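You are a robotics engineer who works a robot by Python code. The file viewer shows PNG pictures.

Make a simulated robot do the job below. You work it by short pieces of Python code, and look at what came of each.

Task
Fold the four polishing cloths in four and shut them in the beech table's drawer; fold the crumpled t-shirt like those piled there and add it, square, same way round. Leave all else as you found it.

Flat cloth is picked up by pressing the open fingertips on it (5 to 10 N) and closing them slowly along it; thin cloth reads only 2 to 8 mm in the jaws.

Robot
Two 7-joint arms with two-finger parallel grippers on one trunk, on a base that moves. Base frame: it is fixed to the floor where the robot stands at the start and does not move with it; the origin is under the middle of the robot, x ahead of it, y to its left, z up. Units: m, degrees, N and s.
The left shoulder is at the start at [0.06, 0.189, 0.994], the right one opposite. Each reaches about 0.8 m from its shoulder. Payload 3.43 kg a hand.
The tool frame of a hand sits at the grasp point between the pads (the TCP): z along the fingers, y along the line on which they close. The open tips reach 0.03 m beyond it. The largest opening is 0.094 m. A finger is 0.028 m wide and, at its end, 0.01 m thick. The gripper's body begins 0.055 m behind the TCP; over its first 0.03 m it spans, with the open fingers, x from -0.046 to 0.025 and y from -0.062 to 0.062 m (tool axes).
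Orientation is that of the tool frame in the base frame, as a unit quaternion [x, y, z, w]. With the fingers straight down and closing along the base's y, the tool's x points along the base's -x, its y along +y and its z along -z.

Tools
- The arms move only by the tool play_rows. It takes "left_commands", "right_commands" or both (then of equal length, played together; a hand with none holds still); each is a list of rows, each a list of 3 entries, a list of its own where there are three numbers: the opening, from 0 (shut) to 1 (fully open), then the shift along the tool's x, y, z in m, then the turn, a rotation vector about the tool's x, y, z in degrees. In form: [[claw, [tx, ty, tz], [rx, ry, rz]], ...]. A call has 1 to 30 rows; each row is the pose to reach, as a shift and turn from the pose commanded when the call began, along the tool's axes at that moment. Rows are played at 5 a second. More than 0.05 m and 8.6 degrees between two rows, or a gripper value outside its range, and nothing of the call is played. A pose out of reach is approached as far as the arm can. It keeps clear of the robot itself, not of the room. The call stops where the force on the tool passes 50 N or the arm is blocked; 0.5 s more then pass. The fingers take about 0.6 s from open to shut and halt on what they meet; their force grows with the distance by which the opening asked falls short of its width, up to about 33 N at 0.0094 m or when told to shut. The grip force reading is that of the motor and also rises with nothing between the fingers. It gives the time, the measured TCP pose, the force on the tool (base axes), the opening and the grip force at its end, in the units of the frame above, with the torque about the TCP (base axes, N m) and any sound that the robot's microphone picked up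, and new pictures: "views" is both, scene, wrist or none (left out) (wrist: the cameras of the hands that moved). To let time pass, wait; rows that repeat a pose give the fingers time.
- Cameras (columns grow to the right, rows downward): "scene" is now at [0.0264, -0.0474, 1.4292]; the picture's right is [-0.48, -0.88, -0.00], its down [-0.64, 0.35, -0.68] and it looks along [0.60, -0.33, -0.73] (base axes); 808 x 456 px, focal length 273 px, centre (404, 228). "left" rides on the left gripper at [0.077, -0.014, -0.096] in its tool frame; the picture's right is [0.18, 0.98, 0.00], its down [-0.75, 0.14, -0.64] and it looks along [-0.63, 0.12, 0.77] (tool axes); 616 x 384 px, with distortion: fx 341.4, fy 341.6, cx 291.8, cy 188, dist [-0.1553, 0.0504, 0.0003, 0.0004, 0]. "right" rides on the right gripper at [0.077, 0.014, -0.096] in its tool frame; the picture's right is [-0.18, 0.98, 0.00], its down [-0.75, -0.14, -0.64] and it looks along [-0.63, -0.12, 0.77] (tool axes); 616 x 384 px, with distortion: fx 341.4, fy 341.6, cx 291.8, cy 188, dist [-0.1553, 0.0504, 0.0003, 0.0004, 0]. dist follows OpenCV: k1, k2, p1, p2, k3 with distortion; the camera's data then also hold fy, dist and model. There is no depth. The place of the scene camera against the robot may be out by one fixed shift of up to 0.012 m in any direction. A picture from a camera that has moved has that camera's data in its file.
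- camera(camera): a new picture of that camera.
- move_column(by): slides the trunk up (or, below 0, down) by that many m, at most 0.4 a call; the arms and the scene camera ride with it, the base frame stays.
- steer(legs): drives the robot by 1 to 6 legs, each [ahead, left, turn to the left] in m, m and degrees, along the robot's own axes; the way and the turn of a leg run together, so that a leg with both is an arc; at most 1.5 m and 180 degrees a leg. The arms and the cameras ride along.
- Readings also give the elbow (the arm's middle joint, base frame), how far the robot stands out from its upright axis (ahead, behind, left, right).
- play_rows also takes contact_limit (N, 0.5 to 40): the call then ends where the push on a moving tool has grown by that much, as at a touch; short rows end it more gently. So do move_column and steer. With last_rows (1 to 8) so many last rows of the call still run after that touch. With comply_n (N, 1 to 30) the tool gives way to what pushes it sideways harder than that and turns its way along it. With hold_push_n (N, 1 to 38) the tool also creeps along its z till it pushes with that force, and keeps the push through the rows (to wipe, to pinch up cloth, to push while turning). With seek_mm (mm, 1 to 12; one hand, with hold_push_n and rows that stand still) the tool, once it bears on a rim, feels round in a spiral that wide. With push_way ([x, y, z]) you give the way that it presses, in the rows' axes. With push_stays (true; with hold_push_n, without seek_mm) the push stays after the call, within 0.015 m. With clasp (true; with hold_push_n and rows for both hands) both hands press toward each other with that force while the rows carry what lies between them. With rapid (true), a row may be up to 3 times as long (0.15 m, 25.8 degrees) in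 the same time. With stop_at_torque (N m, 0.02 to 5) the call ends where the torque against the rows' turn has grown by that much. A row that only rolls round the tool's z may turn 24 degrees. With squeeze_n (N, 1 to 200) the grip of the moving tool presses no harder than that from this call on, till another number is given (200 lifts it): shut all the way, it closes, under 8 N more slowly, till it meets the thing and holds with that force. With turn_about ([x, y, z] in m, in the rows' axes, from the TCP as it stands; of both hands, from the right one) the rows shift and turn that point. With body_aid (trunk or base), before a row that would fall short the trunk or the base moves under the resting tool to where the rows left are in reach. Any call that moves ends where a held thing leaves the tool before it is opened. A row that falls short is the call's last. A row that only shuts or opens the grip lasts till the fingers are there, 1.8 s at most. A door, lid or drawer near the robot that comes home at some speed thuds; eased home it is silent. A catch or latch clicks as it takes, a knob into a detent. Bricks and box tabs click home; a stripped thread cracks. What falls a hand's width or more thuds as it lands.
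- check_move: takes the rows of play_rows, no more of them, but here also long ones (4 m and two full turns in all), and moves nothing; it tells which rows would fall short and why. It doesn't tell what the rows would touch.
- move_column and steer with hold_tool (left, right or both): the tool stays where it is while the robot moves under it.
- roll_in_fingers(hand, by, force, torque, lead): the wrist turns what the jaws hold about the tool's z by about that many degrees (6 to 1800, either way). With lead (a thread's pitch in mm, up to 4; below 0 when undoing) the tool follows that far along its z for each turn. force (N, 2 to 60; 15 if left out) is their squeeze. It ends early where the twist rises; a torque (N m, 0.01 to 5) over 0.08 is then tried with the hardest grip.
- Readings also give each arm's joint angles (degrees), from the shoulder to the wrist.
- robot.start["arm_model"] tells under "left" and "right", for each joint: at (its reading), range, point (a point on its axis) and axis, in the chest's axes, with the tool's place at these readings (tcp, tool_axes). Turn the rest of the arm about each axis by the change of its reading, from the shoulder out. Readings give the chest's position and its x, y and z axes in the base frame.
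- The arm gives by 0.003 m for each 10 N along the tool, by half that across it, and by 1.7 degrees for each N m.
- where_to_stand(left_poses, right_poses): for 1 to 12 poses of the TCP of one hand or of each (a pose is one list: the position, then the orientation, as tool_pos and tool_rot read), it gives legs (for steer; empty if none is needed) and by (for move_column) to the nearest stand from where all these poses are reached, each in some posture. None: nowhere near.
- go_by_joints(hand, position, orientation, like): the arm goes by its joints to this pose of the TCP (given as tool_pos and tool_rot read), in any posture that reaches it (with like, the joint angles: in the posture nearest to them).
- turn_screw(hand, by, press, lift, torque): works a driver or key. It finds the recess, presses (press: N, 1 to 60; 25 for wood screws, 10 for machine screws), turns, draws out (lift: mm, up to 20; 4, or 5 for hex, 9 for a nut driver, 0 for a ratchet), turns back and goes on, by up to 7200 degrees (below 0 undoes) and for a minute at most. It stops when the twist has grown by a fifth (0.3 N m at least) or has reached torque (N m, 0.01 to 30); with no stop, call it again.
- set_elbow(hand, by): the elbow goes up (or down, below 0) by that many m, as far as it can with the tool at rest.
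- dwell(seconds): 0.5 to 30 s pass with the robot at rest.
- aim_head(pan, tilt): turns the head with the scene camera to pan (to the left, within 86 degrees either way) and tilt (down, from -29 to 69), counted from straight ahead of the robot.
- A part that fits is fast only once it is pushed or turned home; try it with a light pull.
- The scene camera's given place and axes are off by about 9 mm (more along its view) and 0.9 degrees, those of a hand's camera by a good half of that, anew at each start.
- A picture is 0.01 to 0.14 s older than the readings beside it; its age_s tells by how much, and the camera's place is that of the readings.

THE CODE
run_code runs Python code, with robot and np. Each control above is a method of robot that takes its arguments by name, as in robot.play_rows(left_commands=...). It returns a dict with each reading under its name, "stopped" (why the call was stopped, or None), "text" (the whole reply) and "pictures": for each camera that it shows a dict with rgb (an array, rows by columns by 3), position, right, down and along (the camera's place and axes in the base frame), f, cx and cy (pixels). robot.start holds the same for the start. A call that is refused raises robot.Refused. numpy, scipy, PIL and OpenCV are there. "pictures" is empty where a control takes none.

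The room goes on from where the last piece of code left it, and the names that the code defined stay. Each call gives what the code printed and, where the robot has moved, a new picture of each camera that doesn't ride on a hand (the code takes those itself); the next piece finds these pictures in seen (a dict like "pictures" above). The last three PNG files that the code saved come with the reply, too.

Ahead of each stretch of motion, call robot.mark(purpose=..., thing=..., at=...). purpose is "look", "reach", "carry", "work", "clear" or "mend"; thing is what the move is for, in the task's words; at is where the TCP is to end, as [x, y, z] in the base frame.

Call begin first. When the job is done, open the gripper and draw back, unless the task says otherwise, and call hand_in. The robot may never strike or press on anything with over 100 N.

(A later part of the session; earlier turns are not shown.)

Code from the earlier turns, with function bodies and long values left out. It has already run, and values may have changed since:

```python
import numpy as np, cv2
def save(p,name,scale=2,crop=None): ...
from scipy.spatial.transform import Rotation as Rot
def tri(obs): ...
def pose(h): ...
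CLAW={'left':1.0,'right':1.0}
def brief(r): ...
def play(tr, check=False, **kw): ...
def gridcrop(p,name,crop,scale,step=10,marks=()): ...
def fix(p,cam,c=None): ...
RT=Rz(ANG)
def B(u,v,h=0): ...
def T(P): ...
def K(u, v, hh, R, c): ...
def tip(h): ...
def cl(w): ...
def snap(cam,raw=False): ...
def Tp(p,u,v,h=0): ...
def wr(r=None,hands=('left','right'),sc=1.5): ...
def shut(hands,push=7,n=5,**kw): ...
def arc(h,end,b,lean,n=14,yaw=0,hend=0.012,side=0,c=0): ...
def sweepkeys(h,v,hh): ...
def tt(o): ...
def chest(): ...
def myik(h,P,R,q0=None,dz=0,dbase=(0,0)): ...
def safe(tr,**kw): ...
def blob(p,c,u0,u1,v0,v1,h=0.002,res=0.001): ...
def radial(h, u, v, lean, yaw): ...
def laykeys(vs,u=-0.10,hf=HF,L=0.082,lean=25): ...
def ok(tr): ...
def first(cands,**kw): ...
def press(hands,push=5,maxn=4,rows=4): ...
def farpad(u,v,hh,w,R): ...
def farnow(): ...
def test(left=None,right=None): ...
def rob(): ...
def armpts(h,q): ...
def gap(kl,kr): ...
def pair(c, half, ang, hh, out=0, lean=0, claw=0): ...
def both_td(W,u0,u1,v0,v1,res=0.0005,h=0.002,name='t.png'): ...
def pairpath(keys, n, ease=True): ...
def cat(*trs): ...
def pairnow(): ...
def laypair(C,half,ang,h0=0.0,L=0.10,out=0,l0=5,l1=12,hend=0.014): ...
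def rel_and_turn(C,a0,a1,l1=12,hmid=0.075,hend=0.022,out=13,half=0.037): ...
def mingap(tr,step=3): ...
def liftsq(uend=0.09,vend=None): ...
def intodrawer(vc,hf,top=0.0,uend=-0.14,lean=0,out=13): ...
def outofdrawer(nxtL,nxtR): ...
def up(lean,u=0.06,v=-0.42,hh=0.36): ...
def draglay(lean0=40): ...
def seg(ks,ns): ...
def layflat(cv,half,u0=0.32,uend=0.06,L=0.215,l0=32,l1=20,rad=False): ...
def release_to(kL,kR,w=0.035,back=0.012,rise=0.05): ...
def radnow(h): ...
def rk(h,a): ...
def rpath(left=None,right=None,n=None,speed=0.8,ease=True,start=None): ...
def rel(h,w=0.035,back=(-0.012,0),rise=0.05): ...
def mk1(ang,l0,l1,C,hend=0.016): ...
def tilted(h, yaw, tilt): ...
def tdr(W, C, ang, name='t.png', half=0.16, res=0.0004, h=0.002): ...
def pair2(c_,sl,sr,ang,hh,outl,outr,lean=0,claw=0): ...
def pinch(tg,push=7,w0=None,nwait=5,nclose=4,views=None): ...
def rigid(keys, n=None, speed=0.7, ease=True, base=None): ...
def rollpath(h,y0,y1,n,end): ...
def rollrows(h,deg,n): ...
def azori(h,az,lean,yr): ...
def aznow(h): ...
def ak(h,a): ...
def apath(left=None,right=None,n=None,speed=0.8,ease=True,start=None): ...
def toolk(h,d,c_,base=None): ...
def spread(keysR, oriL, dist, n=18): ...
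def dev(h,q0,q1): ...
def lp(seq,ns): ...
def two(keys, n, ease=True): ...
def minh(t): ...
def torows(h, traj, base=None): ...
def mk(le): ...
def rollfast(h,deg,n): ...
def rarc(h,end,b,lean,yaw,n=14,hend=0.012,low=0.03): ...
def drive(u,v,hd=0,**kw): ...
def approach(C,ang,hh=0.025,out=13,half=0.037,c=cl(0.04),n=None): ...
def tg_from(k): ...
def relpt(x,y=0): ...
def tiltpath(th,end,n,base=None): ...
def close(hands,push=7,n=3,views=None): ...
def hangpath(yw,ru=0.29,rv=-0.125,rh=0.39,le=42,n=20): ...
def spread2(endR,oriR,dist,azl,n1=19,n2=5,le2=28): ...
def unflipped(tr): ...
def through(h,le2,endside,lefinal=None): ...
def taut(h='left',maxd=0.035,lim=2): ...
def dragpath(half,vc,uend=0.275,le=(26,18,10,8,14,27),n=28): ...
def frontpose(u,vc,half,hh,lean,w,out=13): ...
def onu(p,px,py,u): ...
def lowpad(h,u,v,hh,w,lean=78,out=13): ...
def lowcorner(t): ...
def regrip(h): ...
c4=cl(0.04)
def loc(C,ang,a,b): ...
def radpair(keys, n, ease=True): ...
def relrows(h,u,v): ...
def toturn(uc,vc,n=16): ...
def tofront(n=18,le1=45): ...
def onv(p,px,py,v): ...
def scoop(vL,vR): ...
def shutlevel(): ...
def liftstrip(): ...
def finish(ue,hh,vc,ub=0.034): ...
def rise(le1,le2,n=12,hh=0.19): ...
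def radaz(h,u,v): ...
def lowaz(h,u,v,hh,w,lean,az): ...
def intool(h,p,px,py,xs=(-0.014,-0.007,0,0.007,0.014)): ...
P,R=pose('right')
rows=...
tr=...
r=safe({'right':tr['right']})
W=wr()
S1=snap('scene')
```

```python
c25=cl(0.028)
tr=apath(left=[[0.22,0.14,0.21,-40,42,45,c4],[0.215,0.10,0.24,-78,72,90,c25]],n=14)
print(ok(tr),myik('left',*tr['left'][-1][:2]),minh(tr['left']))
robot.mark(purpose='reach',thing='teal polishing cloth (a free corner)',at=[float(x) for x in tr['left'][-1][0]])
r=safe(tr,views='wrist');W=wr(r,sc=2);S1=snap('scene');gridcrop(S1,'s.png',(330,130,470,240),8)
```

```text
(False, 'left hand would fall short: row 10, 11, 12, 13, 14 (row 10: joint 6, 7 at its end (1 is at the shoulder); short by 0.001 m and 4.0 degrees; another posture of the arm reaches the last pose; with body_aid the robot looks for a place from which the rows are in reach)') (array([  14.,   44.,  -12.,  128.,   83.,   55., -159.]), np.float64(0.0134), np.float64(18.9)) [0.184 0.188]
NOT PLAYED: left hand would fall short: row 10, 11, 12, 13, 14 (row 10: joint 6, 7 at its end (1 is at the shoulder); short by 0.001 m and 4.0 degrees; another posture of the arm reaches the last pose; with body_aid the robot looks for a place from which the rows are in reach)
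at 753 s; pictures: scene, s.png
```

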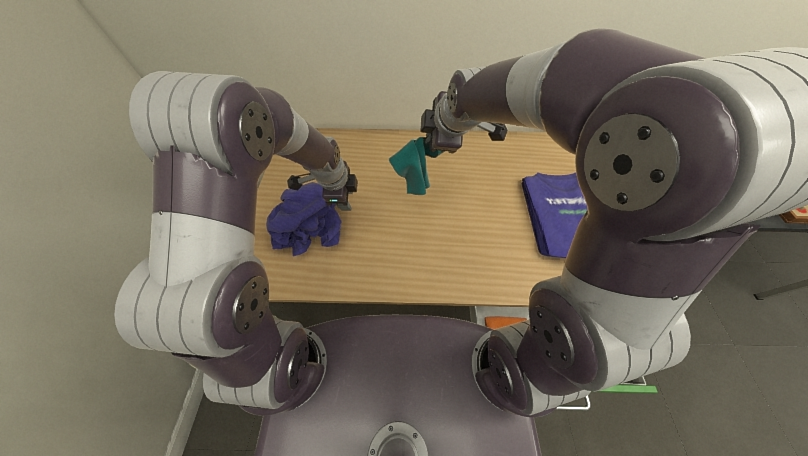

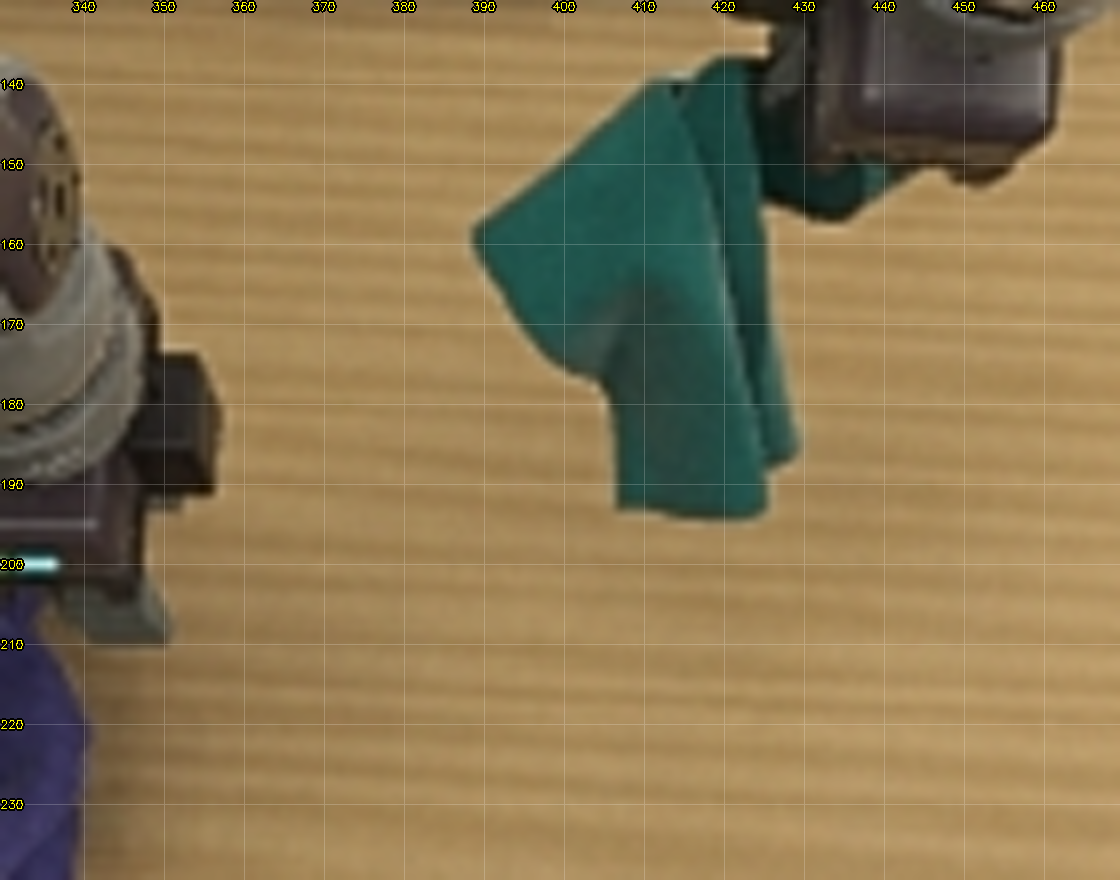

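```python
def leftin(le1,n): return apath(left=[[0.225,0.148,0.21,-6.5,le1,40,c4],[0.22,0.125,0.23,-42,68,70,c25],[0.215,0.10,0.24,-78,72,90,c25]],n=n)
r=first([leftin(55,16),leftin(62,18),leftin(62,22)],views='wrist');W=wr(r,sc=2);S1=snap('scene');gridcrop(S1,'s.png',(330,130,470,240),8)
```

```text
variant 0
Traceback (most recent call last):
  File "code234", line 2, in <module>
    r=first([leftin(55,16),leftin(62,18),leftin(62,22)],views='wrist');W=wr(r,sc=2);S1=snap('scene');gridcrop(S1,'s.png',(330,130,470,240),8)
  File "code37", line 10, in first
    print('variant',i);r=play(tr,**kw);brief(r);print('tips',tip('left'),tip('right'));return r
                         ~~~~^^^^^^^^^
  File "code6", line 40, in play
    r=upd(robot.play_rows(**{h+'_commands':torows(h,t[a:a+30]) for h,t in tr.items()},**k))
          ~~~~~~~~~~~~~~~^^^^^^^^^^^^^^^^^^^^^^^^^^^^^^^^^^^^^^^^^^^^^^^^^^^^^^^^^^^^^^^^^
Refused: row 6 steps farther than a row can; nothing moved
at 753 s; pictures: scene
```

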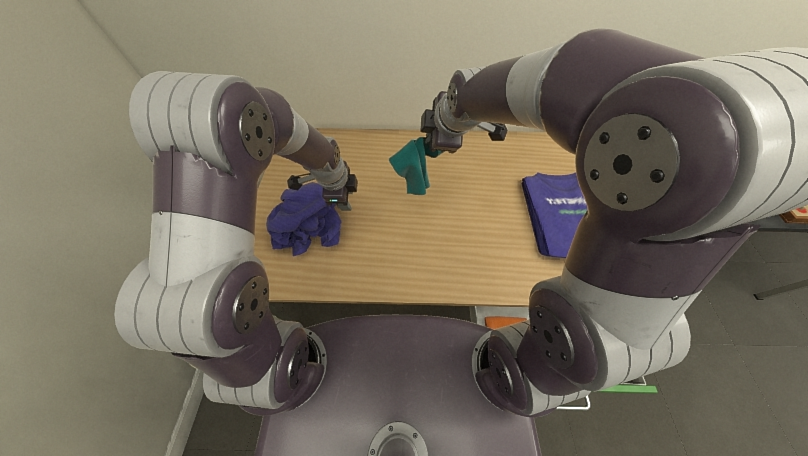

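```python
r=first([leftin(55,19),leftin(62,22)],views='wrist');W=wr(r,sc=2);S1=snap('scene');gridcrop(S1,'s.png',(330,130,470,240),8)
```

```text
0 left hand would fall short: row 6, 7, 8, 9, 10, 11, 12, 13, 14, 15, 16, 17, 18, 19 (row 6: joint 2 at its end (1 is at the shoulder); short by 0.003 m and 9.0 degrees; another posture of the arm reaches the last pose; with body_aid the robot looks for a place 
1 left hand would fall short: row 6, 7, 8, 9, 10, 11, 12, 13, 14, 15, 16, 17, 18, 19, 20, 21, 22 (row 6: joint 2 at its end (1 is at the shoulder); short by 0.002 m and 6.0 degrees; another posture of the arm reaches the last pose; with body_aid the robot looks 
NOT PLAYED
at 753 s; pictures: scene, s.png
```

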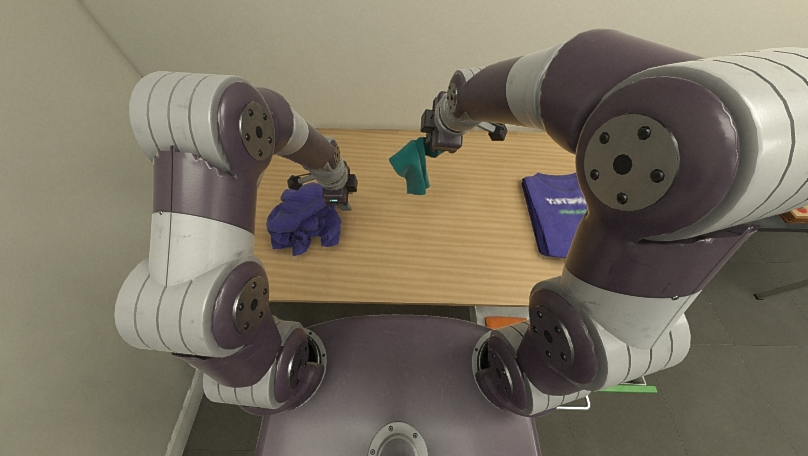

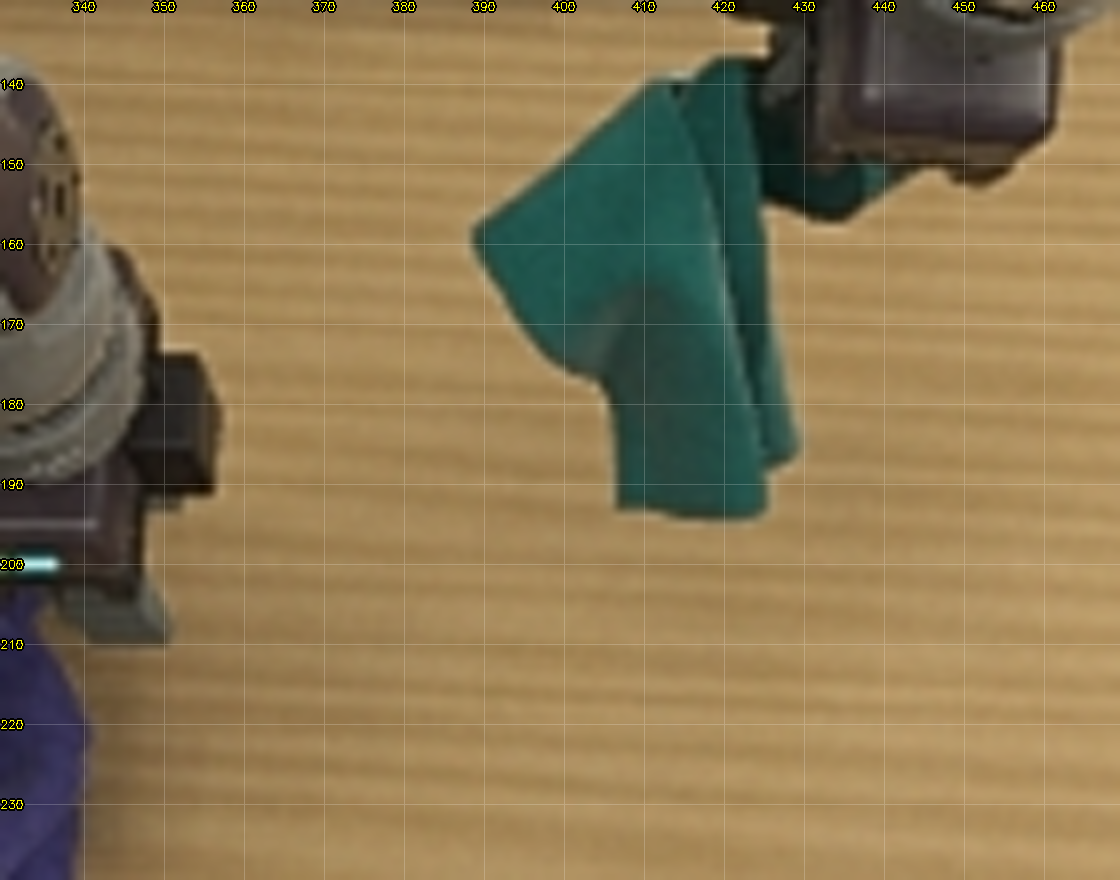

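```python
found=[]
for daz in (-5.6,-6.5,-4,-8,-2):
  for le1,yr1 in ((55,20),(60,40),(50,6)):
    for n in (17,19,21):
        tr=apath(left=[[0.225,0.15,0.20,daz,le1,yr1,c4],[0.22,0.125,0.23,-42,68,70,c25],[0.215,0.10,0.24,-78,72,90,c25]],n=n)
        rows=torows('left',tr['left']);rv=np.array([[0,0,0]]+[x[2] for x in rows]);st=max(np.degrees((Rot.from_rotvec(np.radians(a)).inv()*Rot.from_rotvec(np.radians(b))).magnitude()) for a,b in zip(rv[:-1],rv[1:]))
        if st>8.5: continue
        if ok(tr)[0]: found.append((daz,le1,yr1,n,round(st,1),tr))
  if found: break
print([f[:5] for f in found])
```

```text
[(-5.6, 55, 20, 19, np.float64(8.0)), (-5.6, 55, 20, 21, np.float64(7.2)), (-5.6, 60, 40, 19, np.float64(8.0)), (-5.6, 60, 40, 21, np.float64(7.2)), (-5.6, 50, 6, 19, np.float64(8.3)), (-5.6, 50, 6, 21, np.float64(7.5))]
at 753 s; pictures: scene
```

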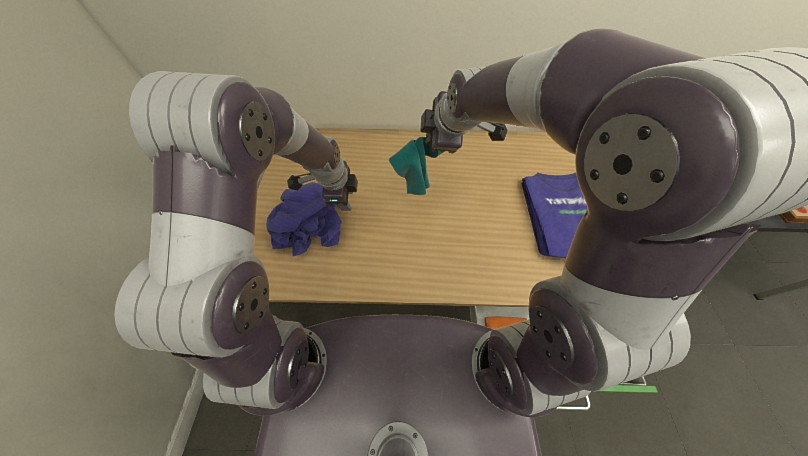

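```python
r=safe(found[2][5],views='wrist');W=wr(r,sc=2);S1=snap('scene');gridcrop(S1,'s.png',(330,130,470,240),8)
```

```text
t=759.0 stop=None 
 left p=[0.8689 0.0785 1.0511] F=[0.4, -0.5, 0.2] w=0.0271 g=0.1 q=[19.7, 37.1, 21.7, 99.3, -104.5, -76.4, 22.3]
 right p=[ 0.8855 -0.1273  1.1974] F=[-0.3, 0.9, 0.1] w=0.0023 g=33.3 q=[-14.4, 4.1, 7.9, 110.6, 0.8, 21.5, -75.5] 
 base [0.4031, -0.0112, -4.4] chest [0.4019, -0.013, 1.1743] out [0.52, 0.26, 0.37, 0.27] left joints allow a turn about the tool's z of: [200.0, -150.0]
tips [0.2154 0.1005 0.2398] [ 0.2608 -0.0705  0.3711]
at 759 s; pictures: scene, s.png
```

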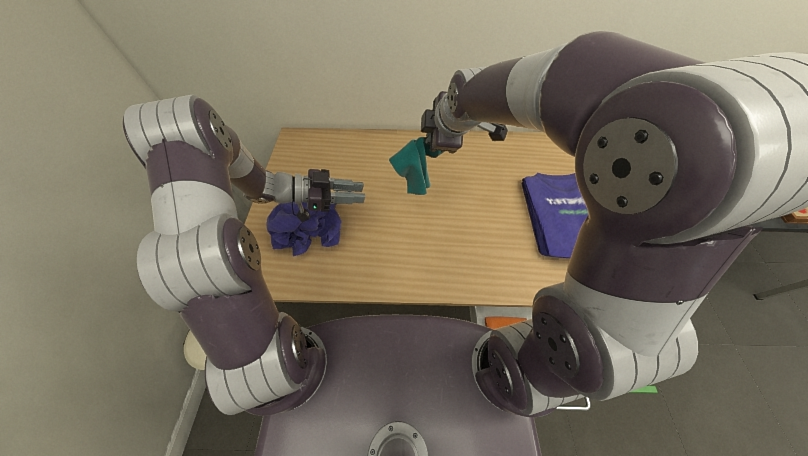

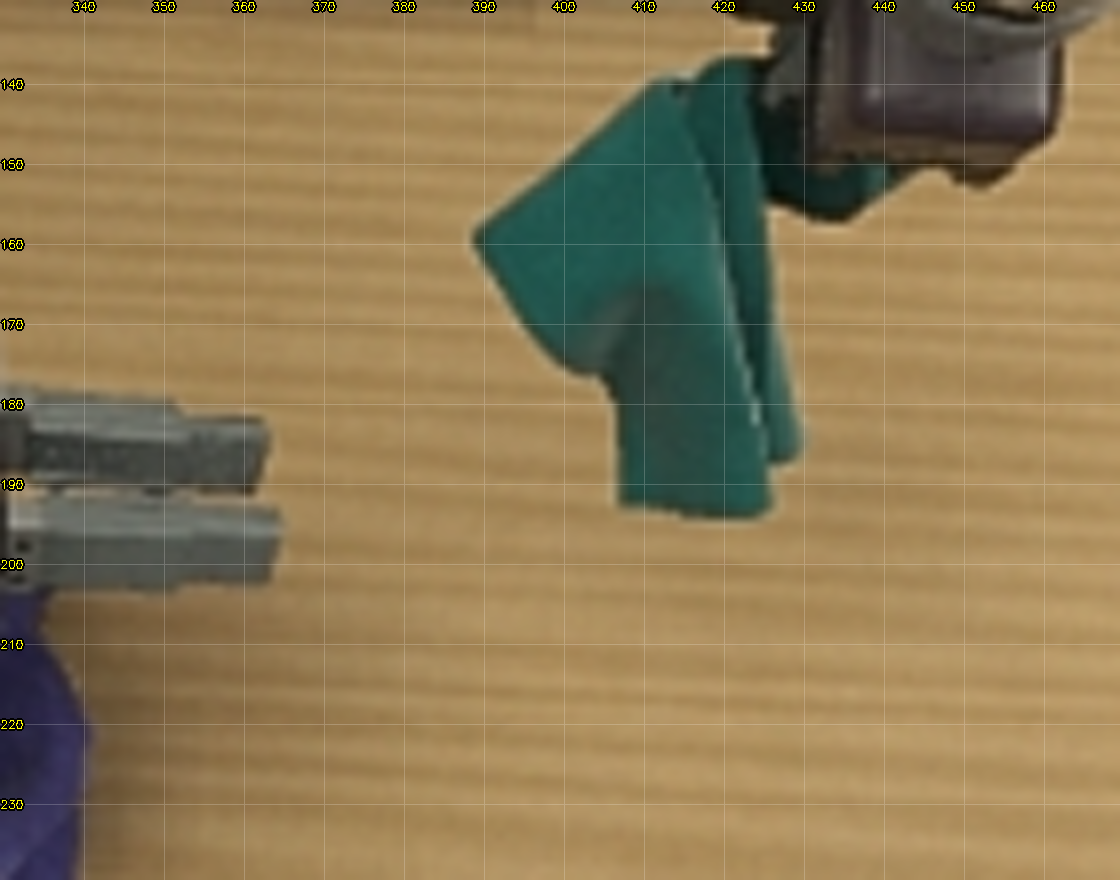

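```python
W['left']=snap('left');save(W['left'],'a.png',2.5)
```

```text
at 759 s; pictures: a.png
```

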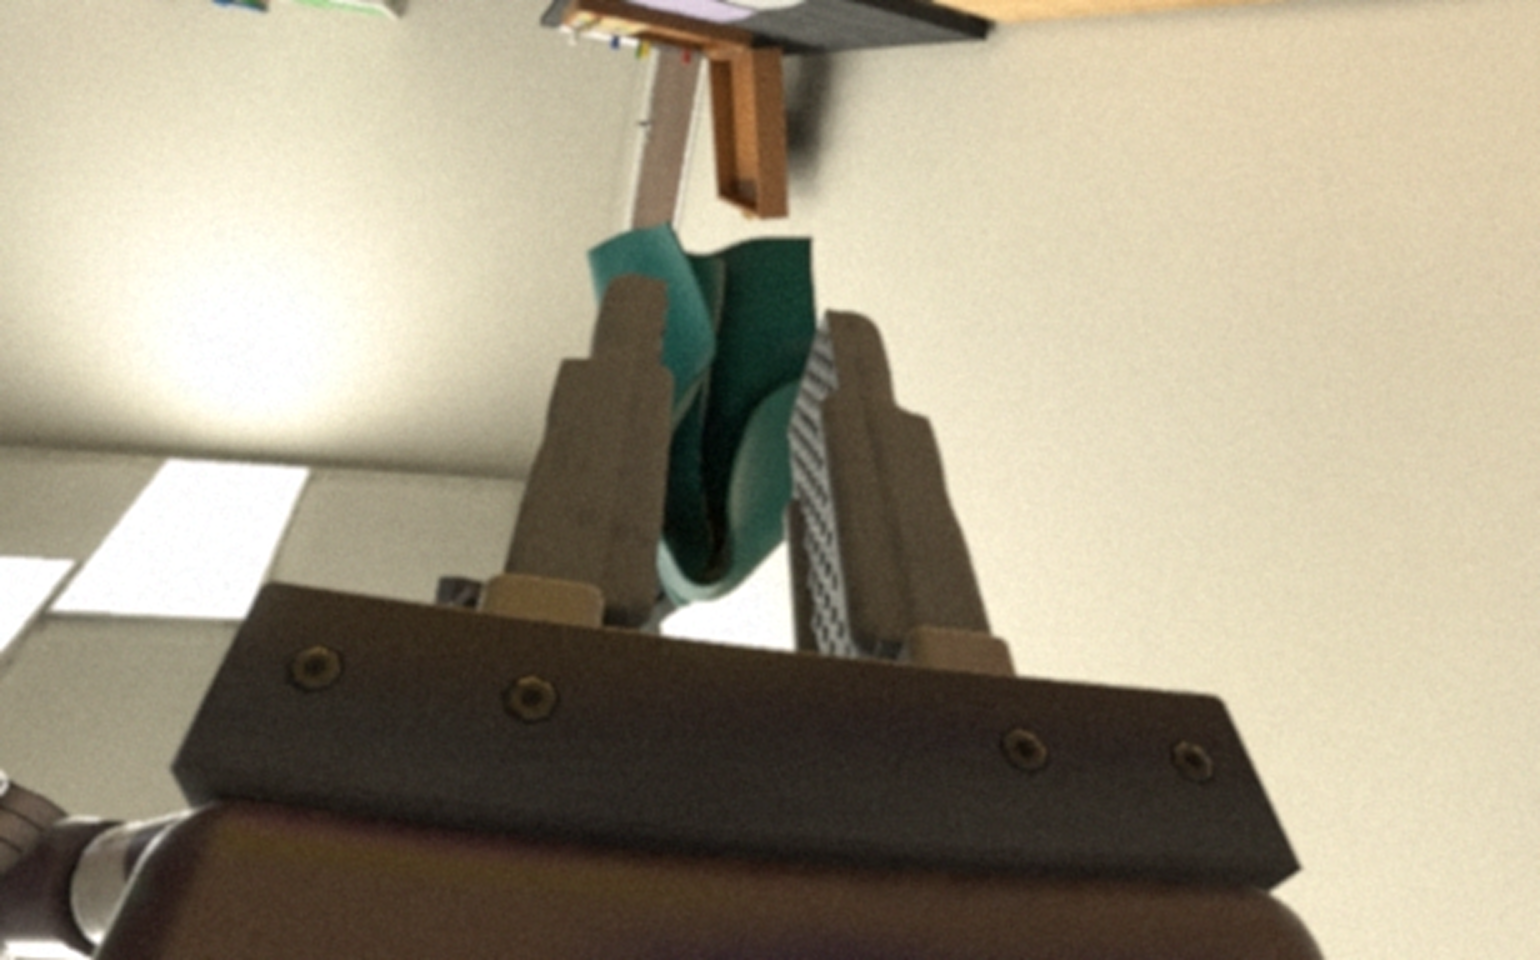

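```python
W['right']=snap('right');S1=snap('scene');L=W['left']
for nm,s,l in [('near corner',(407,192.7),(668,224)),('near fold',(424,194),(588,253)),('side',(405.5,176.5),(714,350)),('top',(388.7,159),(710,600))]:
    X,e=tri([(S1,*s),(L,l[0]/2.5,l[1]/2.5)]);print(nm,T(X),e)
X,e=tri([(W['right'],(1490-924)/1.5,72/1.5),(L,812/2.5,238/2.5)]);print('far corner',T(X),e)
save(W['right'],'a.png',4,(200,0,520,240));save(L,'b.png',7,(220,75,350,250))
```

```text
near corner [ 0.2249 -0.0142  0.2321] [array([-0.3, -1.5]), array([-3.7, -4. ])]
near fold [ 0.2077 -0.0574  0.2501] [array([-0.3, -1.8]), array([-3.8, -3.9])]
side [ 0.246  -0.0099  0.2689] [array([-0.3, -0.9]), array([-1.9, -2.4])]
top [0.2445 0.0316 0.332 ] [array([-1. , -1.4]), array([-3. , -4.5])]
far corner [ 0.2807 -0.0356  0.2329] [array([-3. ,  1.8]), array([-2.1, -2.1])]
at 759 s; pictures: a.png, b.png
```

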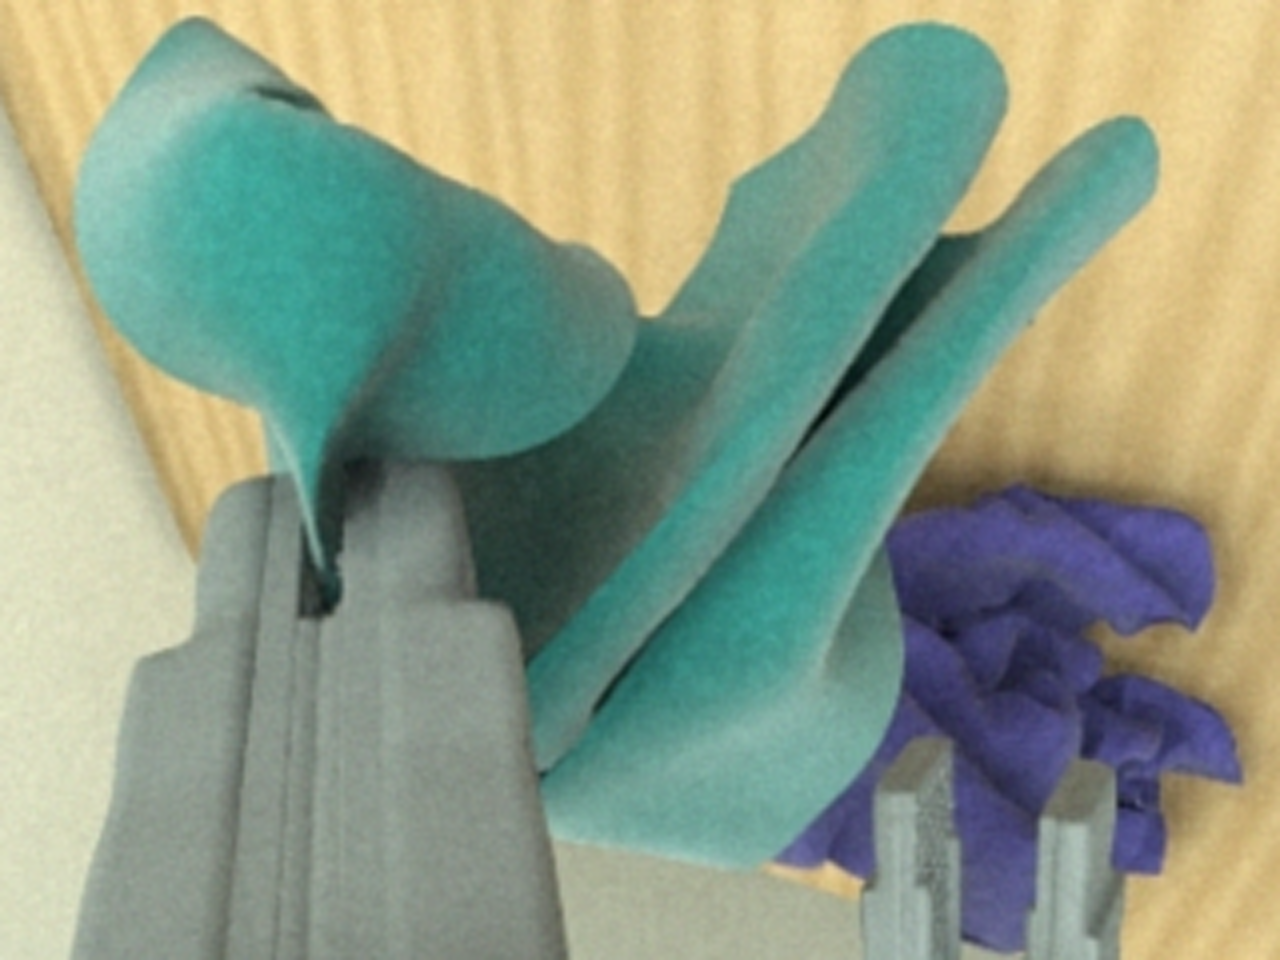

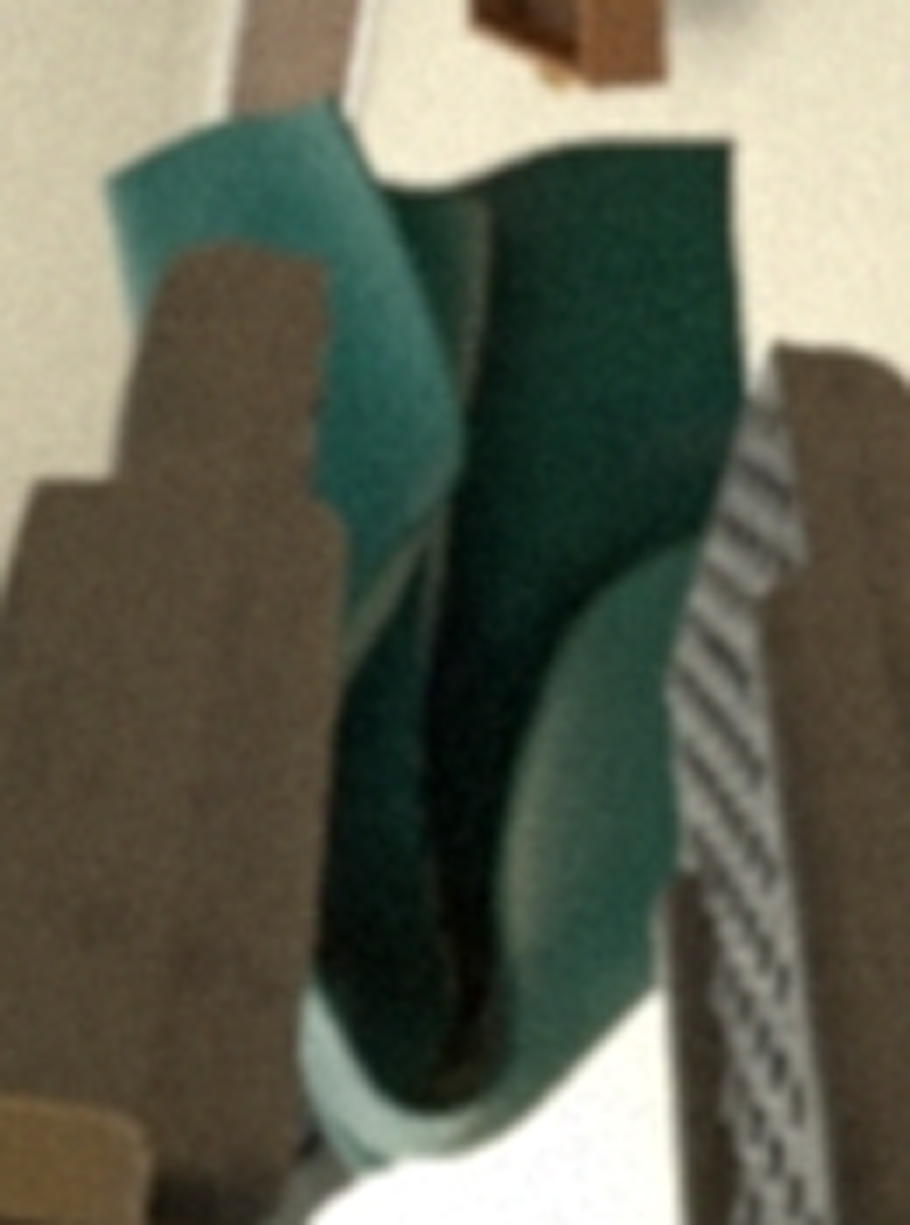

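```python
n_=np.array([-0.785,0.477,0.395])
best=max(((abs((RT.T@azori('left',-110,82,yr))[:,1]@n_),yr) for yr in range(50,131,2)));print(best)
yr=best[1];R=azori('left',-110,82,yr);zt=RT.T@R[:,2]
tgt=np.array([0.222,-0.033,0.2415]);pre=tgt-0.042*zt;print(pre)
tr=apath(left=[[0.235,0.05,0.245,-98,78,(90+yr)/2,cl(0.026)],[*pre,-110,82,yr,cl(0.026)]],n=9)
print(ok(tr),myik('left',*tr['left'][-1][:2]),minh(tr['left']))
r=safe(tr,views='wrist');L=snap('left');S1=snap('scene');save(L,'a.png',2.5);gridcrop(S1,'s.png',(360,130,470,220),10)
```

```text
(np.float64(0.9723677692182652), 112)
[0.2362 0.0061 0.2473]
(True, 'every row is in reach') (array([   4.,   64.,    7.,   68., -114.,  -99.,   59.]), np.float64(0.0), np.float64(0.0)) [0.173 0.227]
t=761.7 stop=None 
 left p=[ 0.896  -0.0197  1.0544] F=[0.0, -0.6, 0.8] w=0.0238 g=0.1 q=[3.6, 63.0, 7.8, 68.2, -114.1, -99.4, 59.2]
 right p=[ 0.8853 -0.1277  1.1975] F=[-0.2, 1.0, 0.2] w=0.0023 g=33.3 q=[-14.4, 4.0, 7.9, 110.7, 0.7, 21.4, -75.5] 
 base [0.4031, -0.0112, -4.4] chest [0.4023, -0.0135, 1.1743] out [0.63, 0.26, 0.27, 0.27] left joints allow a turn about the tool's z of: [240.0, -110.0]
tips [0.2347 0.005  0.2482] [ 0.2606 -0.0709  0.3712]
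at 762 s; pictures: scene, a.png, s.png
```

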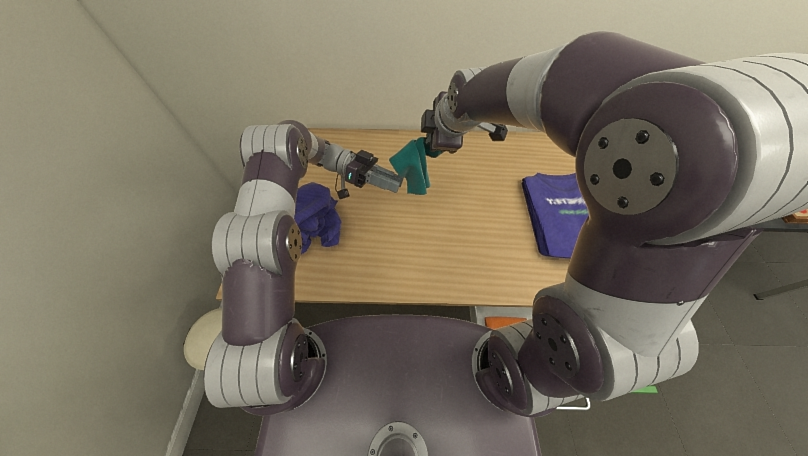

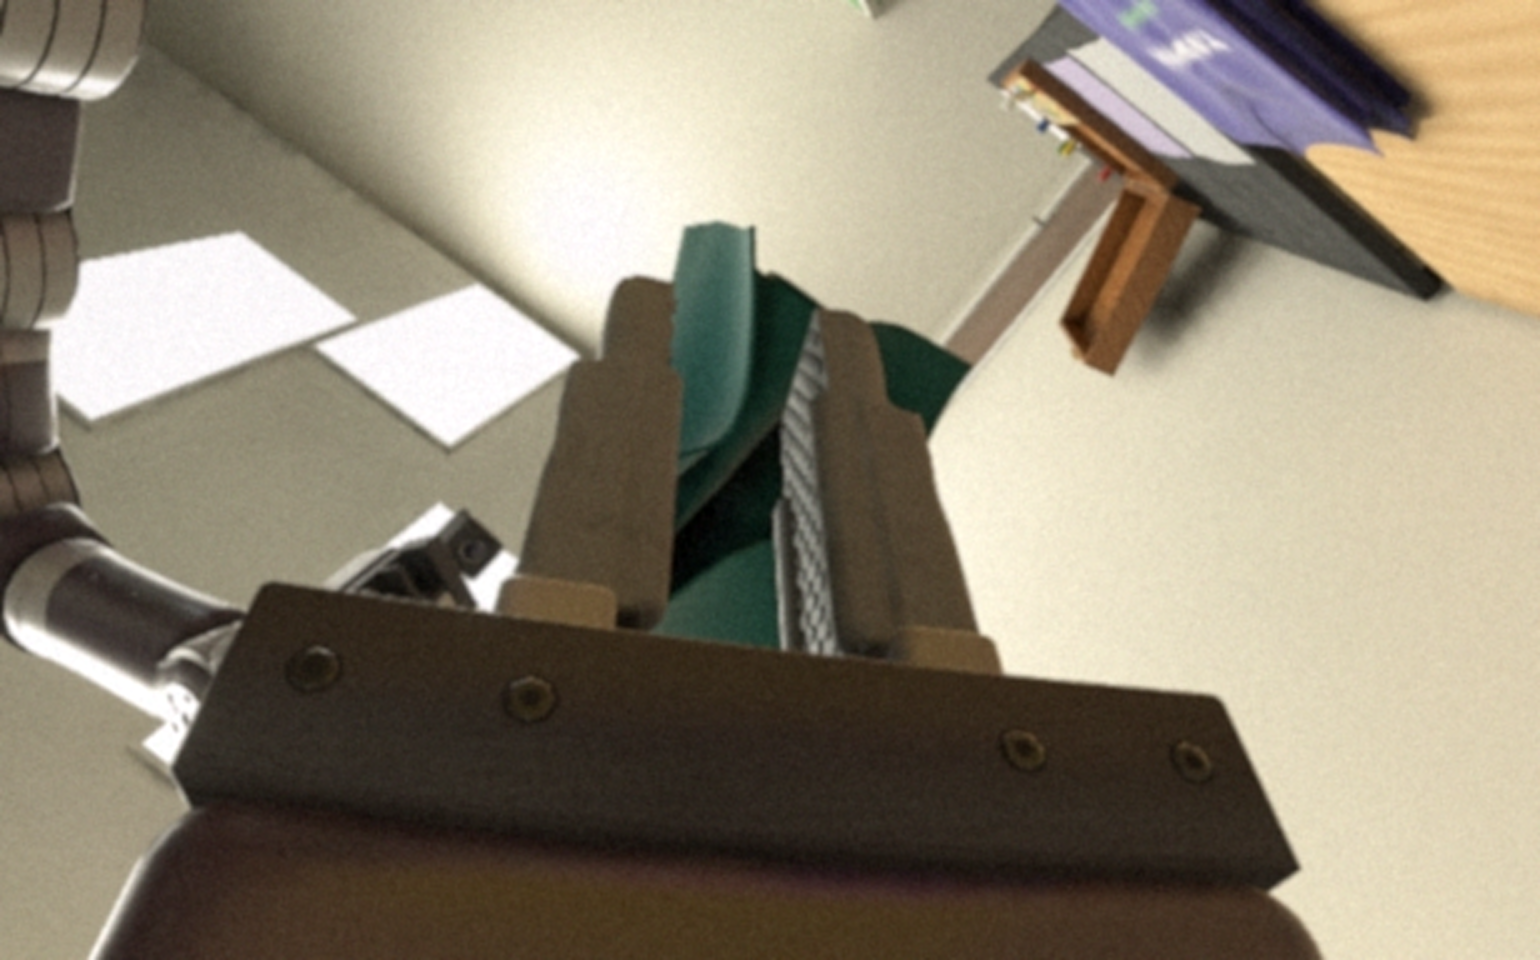

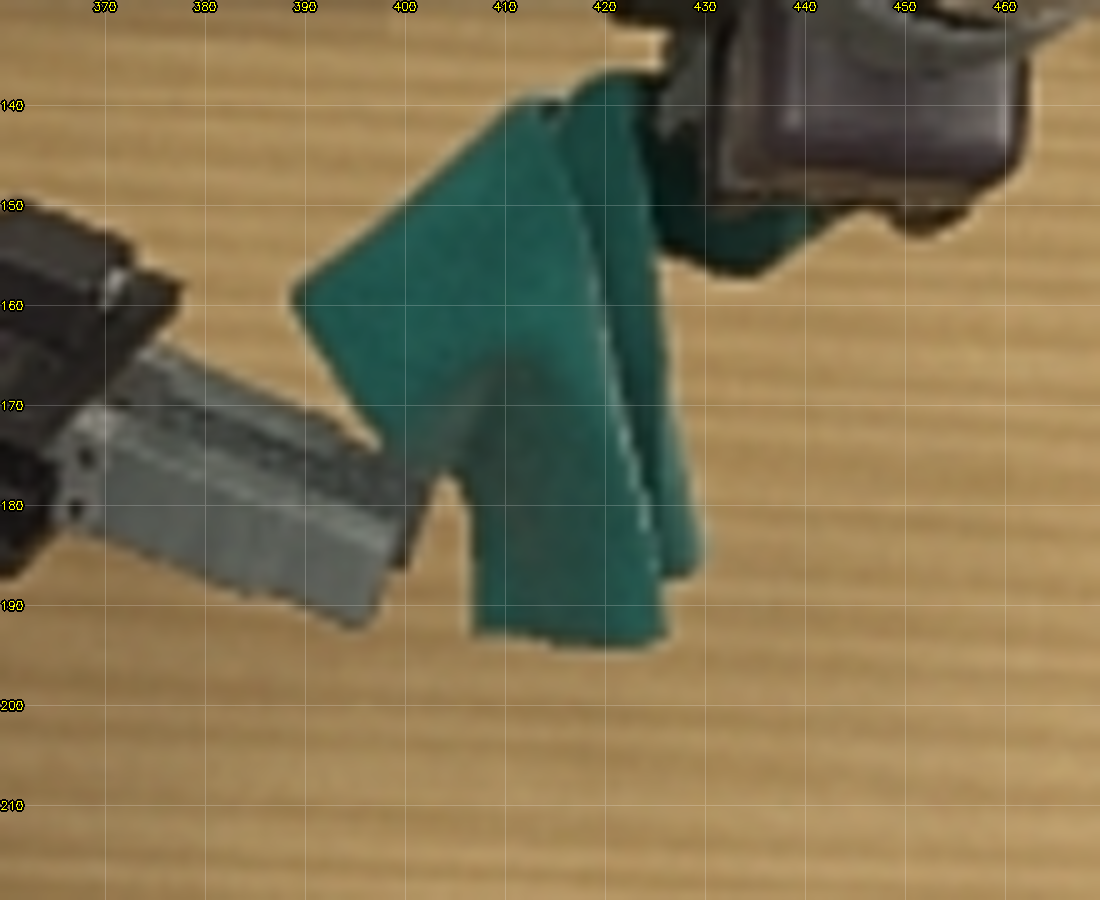

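```python
P,R=pose('left')
for obs in ([(W['left'],668/2.5,224/2.5),(L,753/2.5,228/2.5)],[(S1,407,192.7),(L,753/2.5,228/2.5)],[(S1,405.5,176.5),(L,738/2.5,425/2.5)],[(W['left'],714/2.5,350/2.5),(L,738/2.5,425/2.5)],[(S1,425,194),(L,686/2.5,228/2.5)]):
    X,e=tri(obs);print(T(X),R.T@(X-P),e)
```

```text
[ 0.228  -0.0147  0.2339] [0.0102 0.0047 0.0526] [array([-0.1, -1.1]), array([-0.5,  1.6])]
[ 0.2252 -0.0153  0.2312] [0.0134 0.0034 0.0545] [array([-0. , -1.2]), array([-2. , -6.7])]
[ 0.2468 -0.0108  0.2659] [-0.0239  0.0085  0.0381] [array([-0.1, -0.2]), array([-0.2, -1.3])]
[ 0.2483 -0.015   0.2701] [-0.0293  0.0094  0.0409] [array([-0.9, -2.4]), array([-0.5,  3.8])]
[ 0.2066 -0.061   0.25  ] [-0.0096 -0.0077  0.1007] [array([-0. , -1.3]), array([-1.7, -5.2])]
at 762 s; pictures: none, as the robot has not moved
```

```python
c=CLAW['left']
rows=[toolk('left',d,c) for d in ([-0.001,0.003,0.008],[-0.002,0.004,0.02],[-0.003,0.004,0.032],[-0.003,0.004,0.043])]
robot.mark(purpose='reach',thing='teal polishing cloth (a free corner)',at=[float(x) for x in rows[-1][0]])
r=safe({'left':rows},views='wrist');L2=fix(r['pictures']['left'],'left');save(L2,'a.png',2)
```

```text
t=763.2 stop=None 
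 left p=[ 0.8829 -0.0604  1.0492] F=[0.1, -0.4, 0.6] w=0.0238 g=0.1 q=[-1.1, 61.3, 9.6, 71.0, -110.6, -95.5, 57.7]
 right p=[ 0.8855 -0.1277  1.1974] F=[-0.2, 1.0, 0.1] w=0.0023 g=33.0 q=[-14.4, 4.0, 7.9, 110.7, 0.8, 21.4, -75.5] 
 base [0.4031, -0.0112, -4.4] chest [0.4023, -0.0135, 1.1743] out [0.62, 0.26, 0.26, 0.27] left joints allow a turn about the tool's z of: [240.0, -110.0]
tips [ 0.2252 -0.0367  0.243 ] [ 0.2608 -0.0709  0.3711]
at 763 s; pictures: scene, a.png
```

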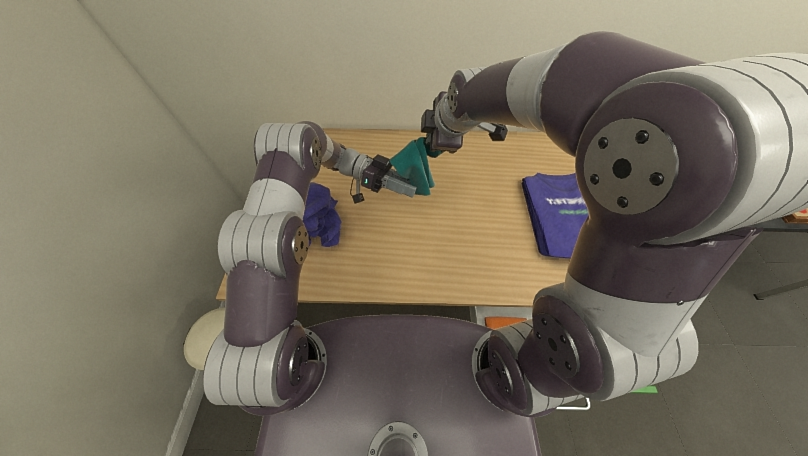

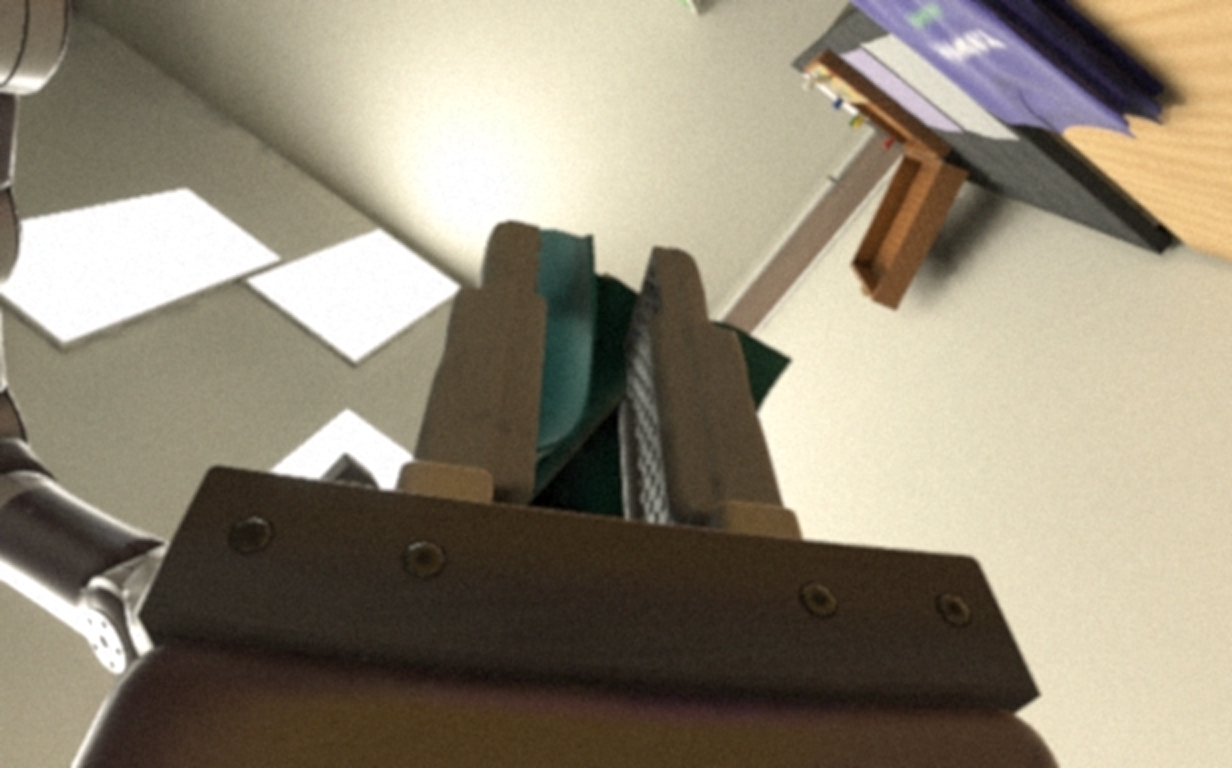

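```python
L2=snap('left');S1=snap('scene');Rr=snap('right')
print(intool('left',L2,592/2,235/2,xs=(0.005,0.01,0.014,0.018,0.022)))
gridcrop(S1,'s.png',(360,130,470,220),10);save(Rr,'a.png',4,(200,0,520,240))
```

```text
[array([0.005 , 0.0031, 0.0371]), array([0.01  , 0.0019, 0.0276]), array([0.014, 0.001, 0.02 ]), array([0.018 , 0.0002, 0.0125]), array([ 0.022 , -0.0007,  0.0049])]
at 763 s; pictures: s.png, a.png
```

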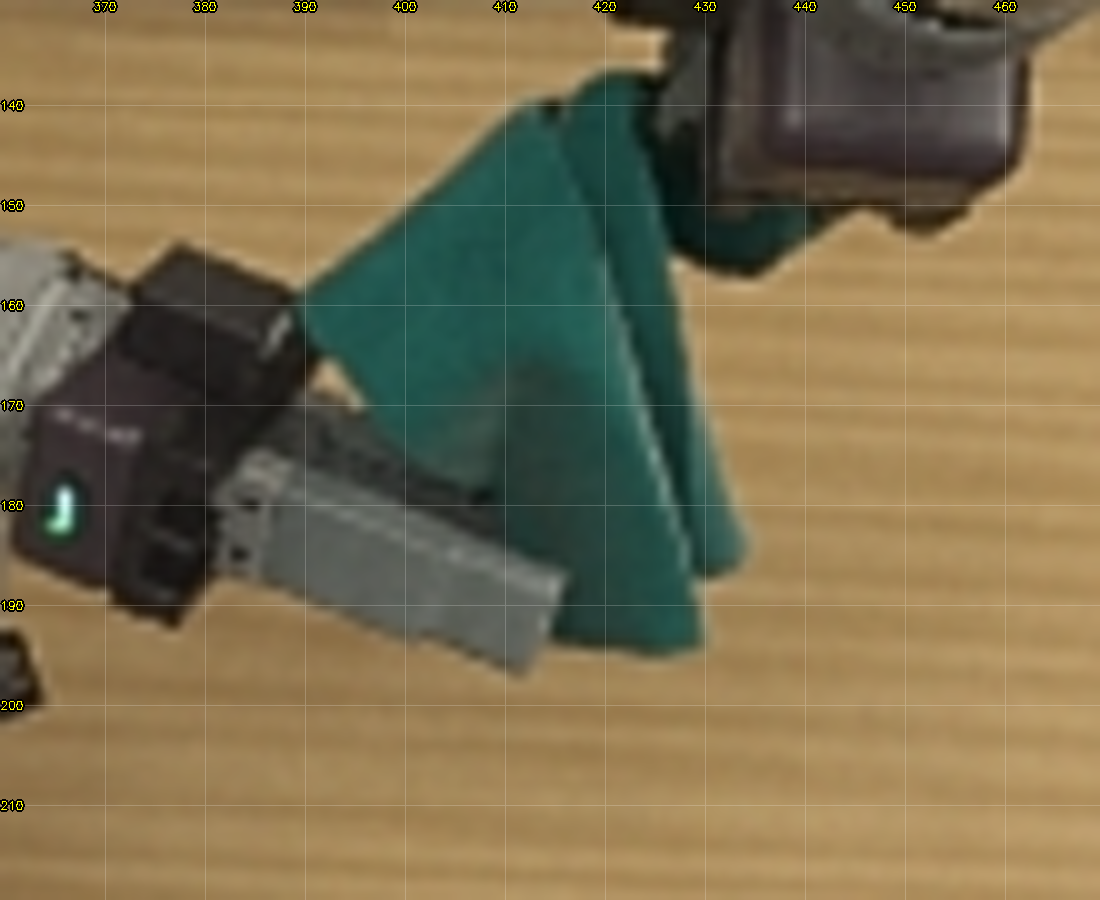

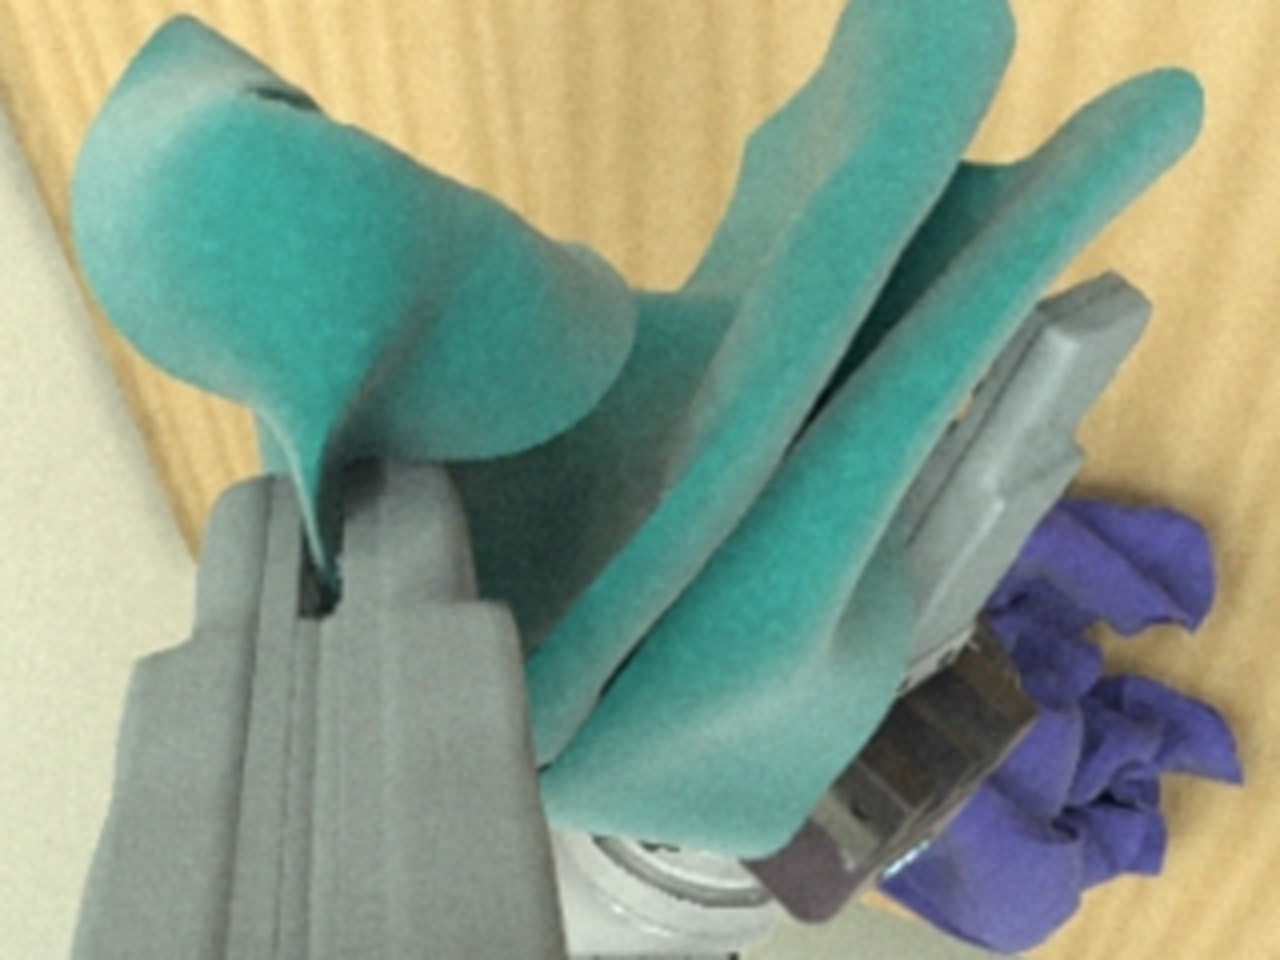

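```python
rows=[toolk('left',d,c_) for d,c_ in (([0.001,0,0.003],cl(0.016)),([0.002,0,0.005],cl(0.0075)),([0.002,0,0.006],0),([0.002,0,0.0065],0),([0.002,0,0.007],0))]
r=play({'left':rows},views='wrist');brief(r)
if r['left_finger_force']<25: r=regrip('left')
L2=snap('left');save(L2,'a.png',2);S1=snap('scene');gridcrop(S1,'s.png',(360,130,470,220),8)
```

```text
t=765.1 stop=None 
 left p=[ 0.8792 -0.0666  1.0461] F=[0.1, -0.7, 0.5] w=0.0020 g=33.2 q=[-1.8, 61.1, 10.0, 71.6, -110.0, -94.8, 57.2]
 right p=[ 0.8854 -0.1278  1.1974] F=[-0.2, 1.0, 0.2] w=0.0023 g=32.7 q=[-14.4, 4.0, 7.9, 110.7, 0.7, 21.4, -75.5] 
 base [0.4031, -0.0112, -4.4] chest [0.4023, -0.0136, 1.1744] out [0.61, 0.26, 0.26, 0.27] left joints allow a turn about the tool's z of: [230.0, -110.0]
at 766 s; pictures: scene, a.png, s.png
```

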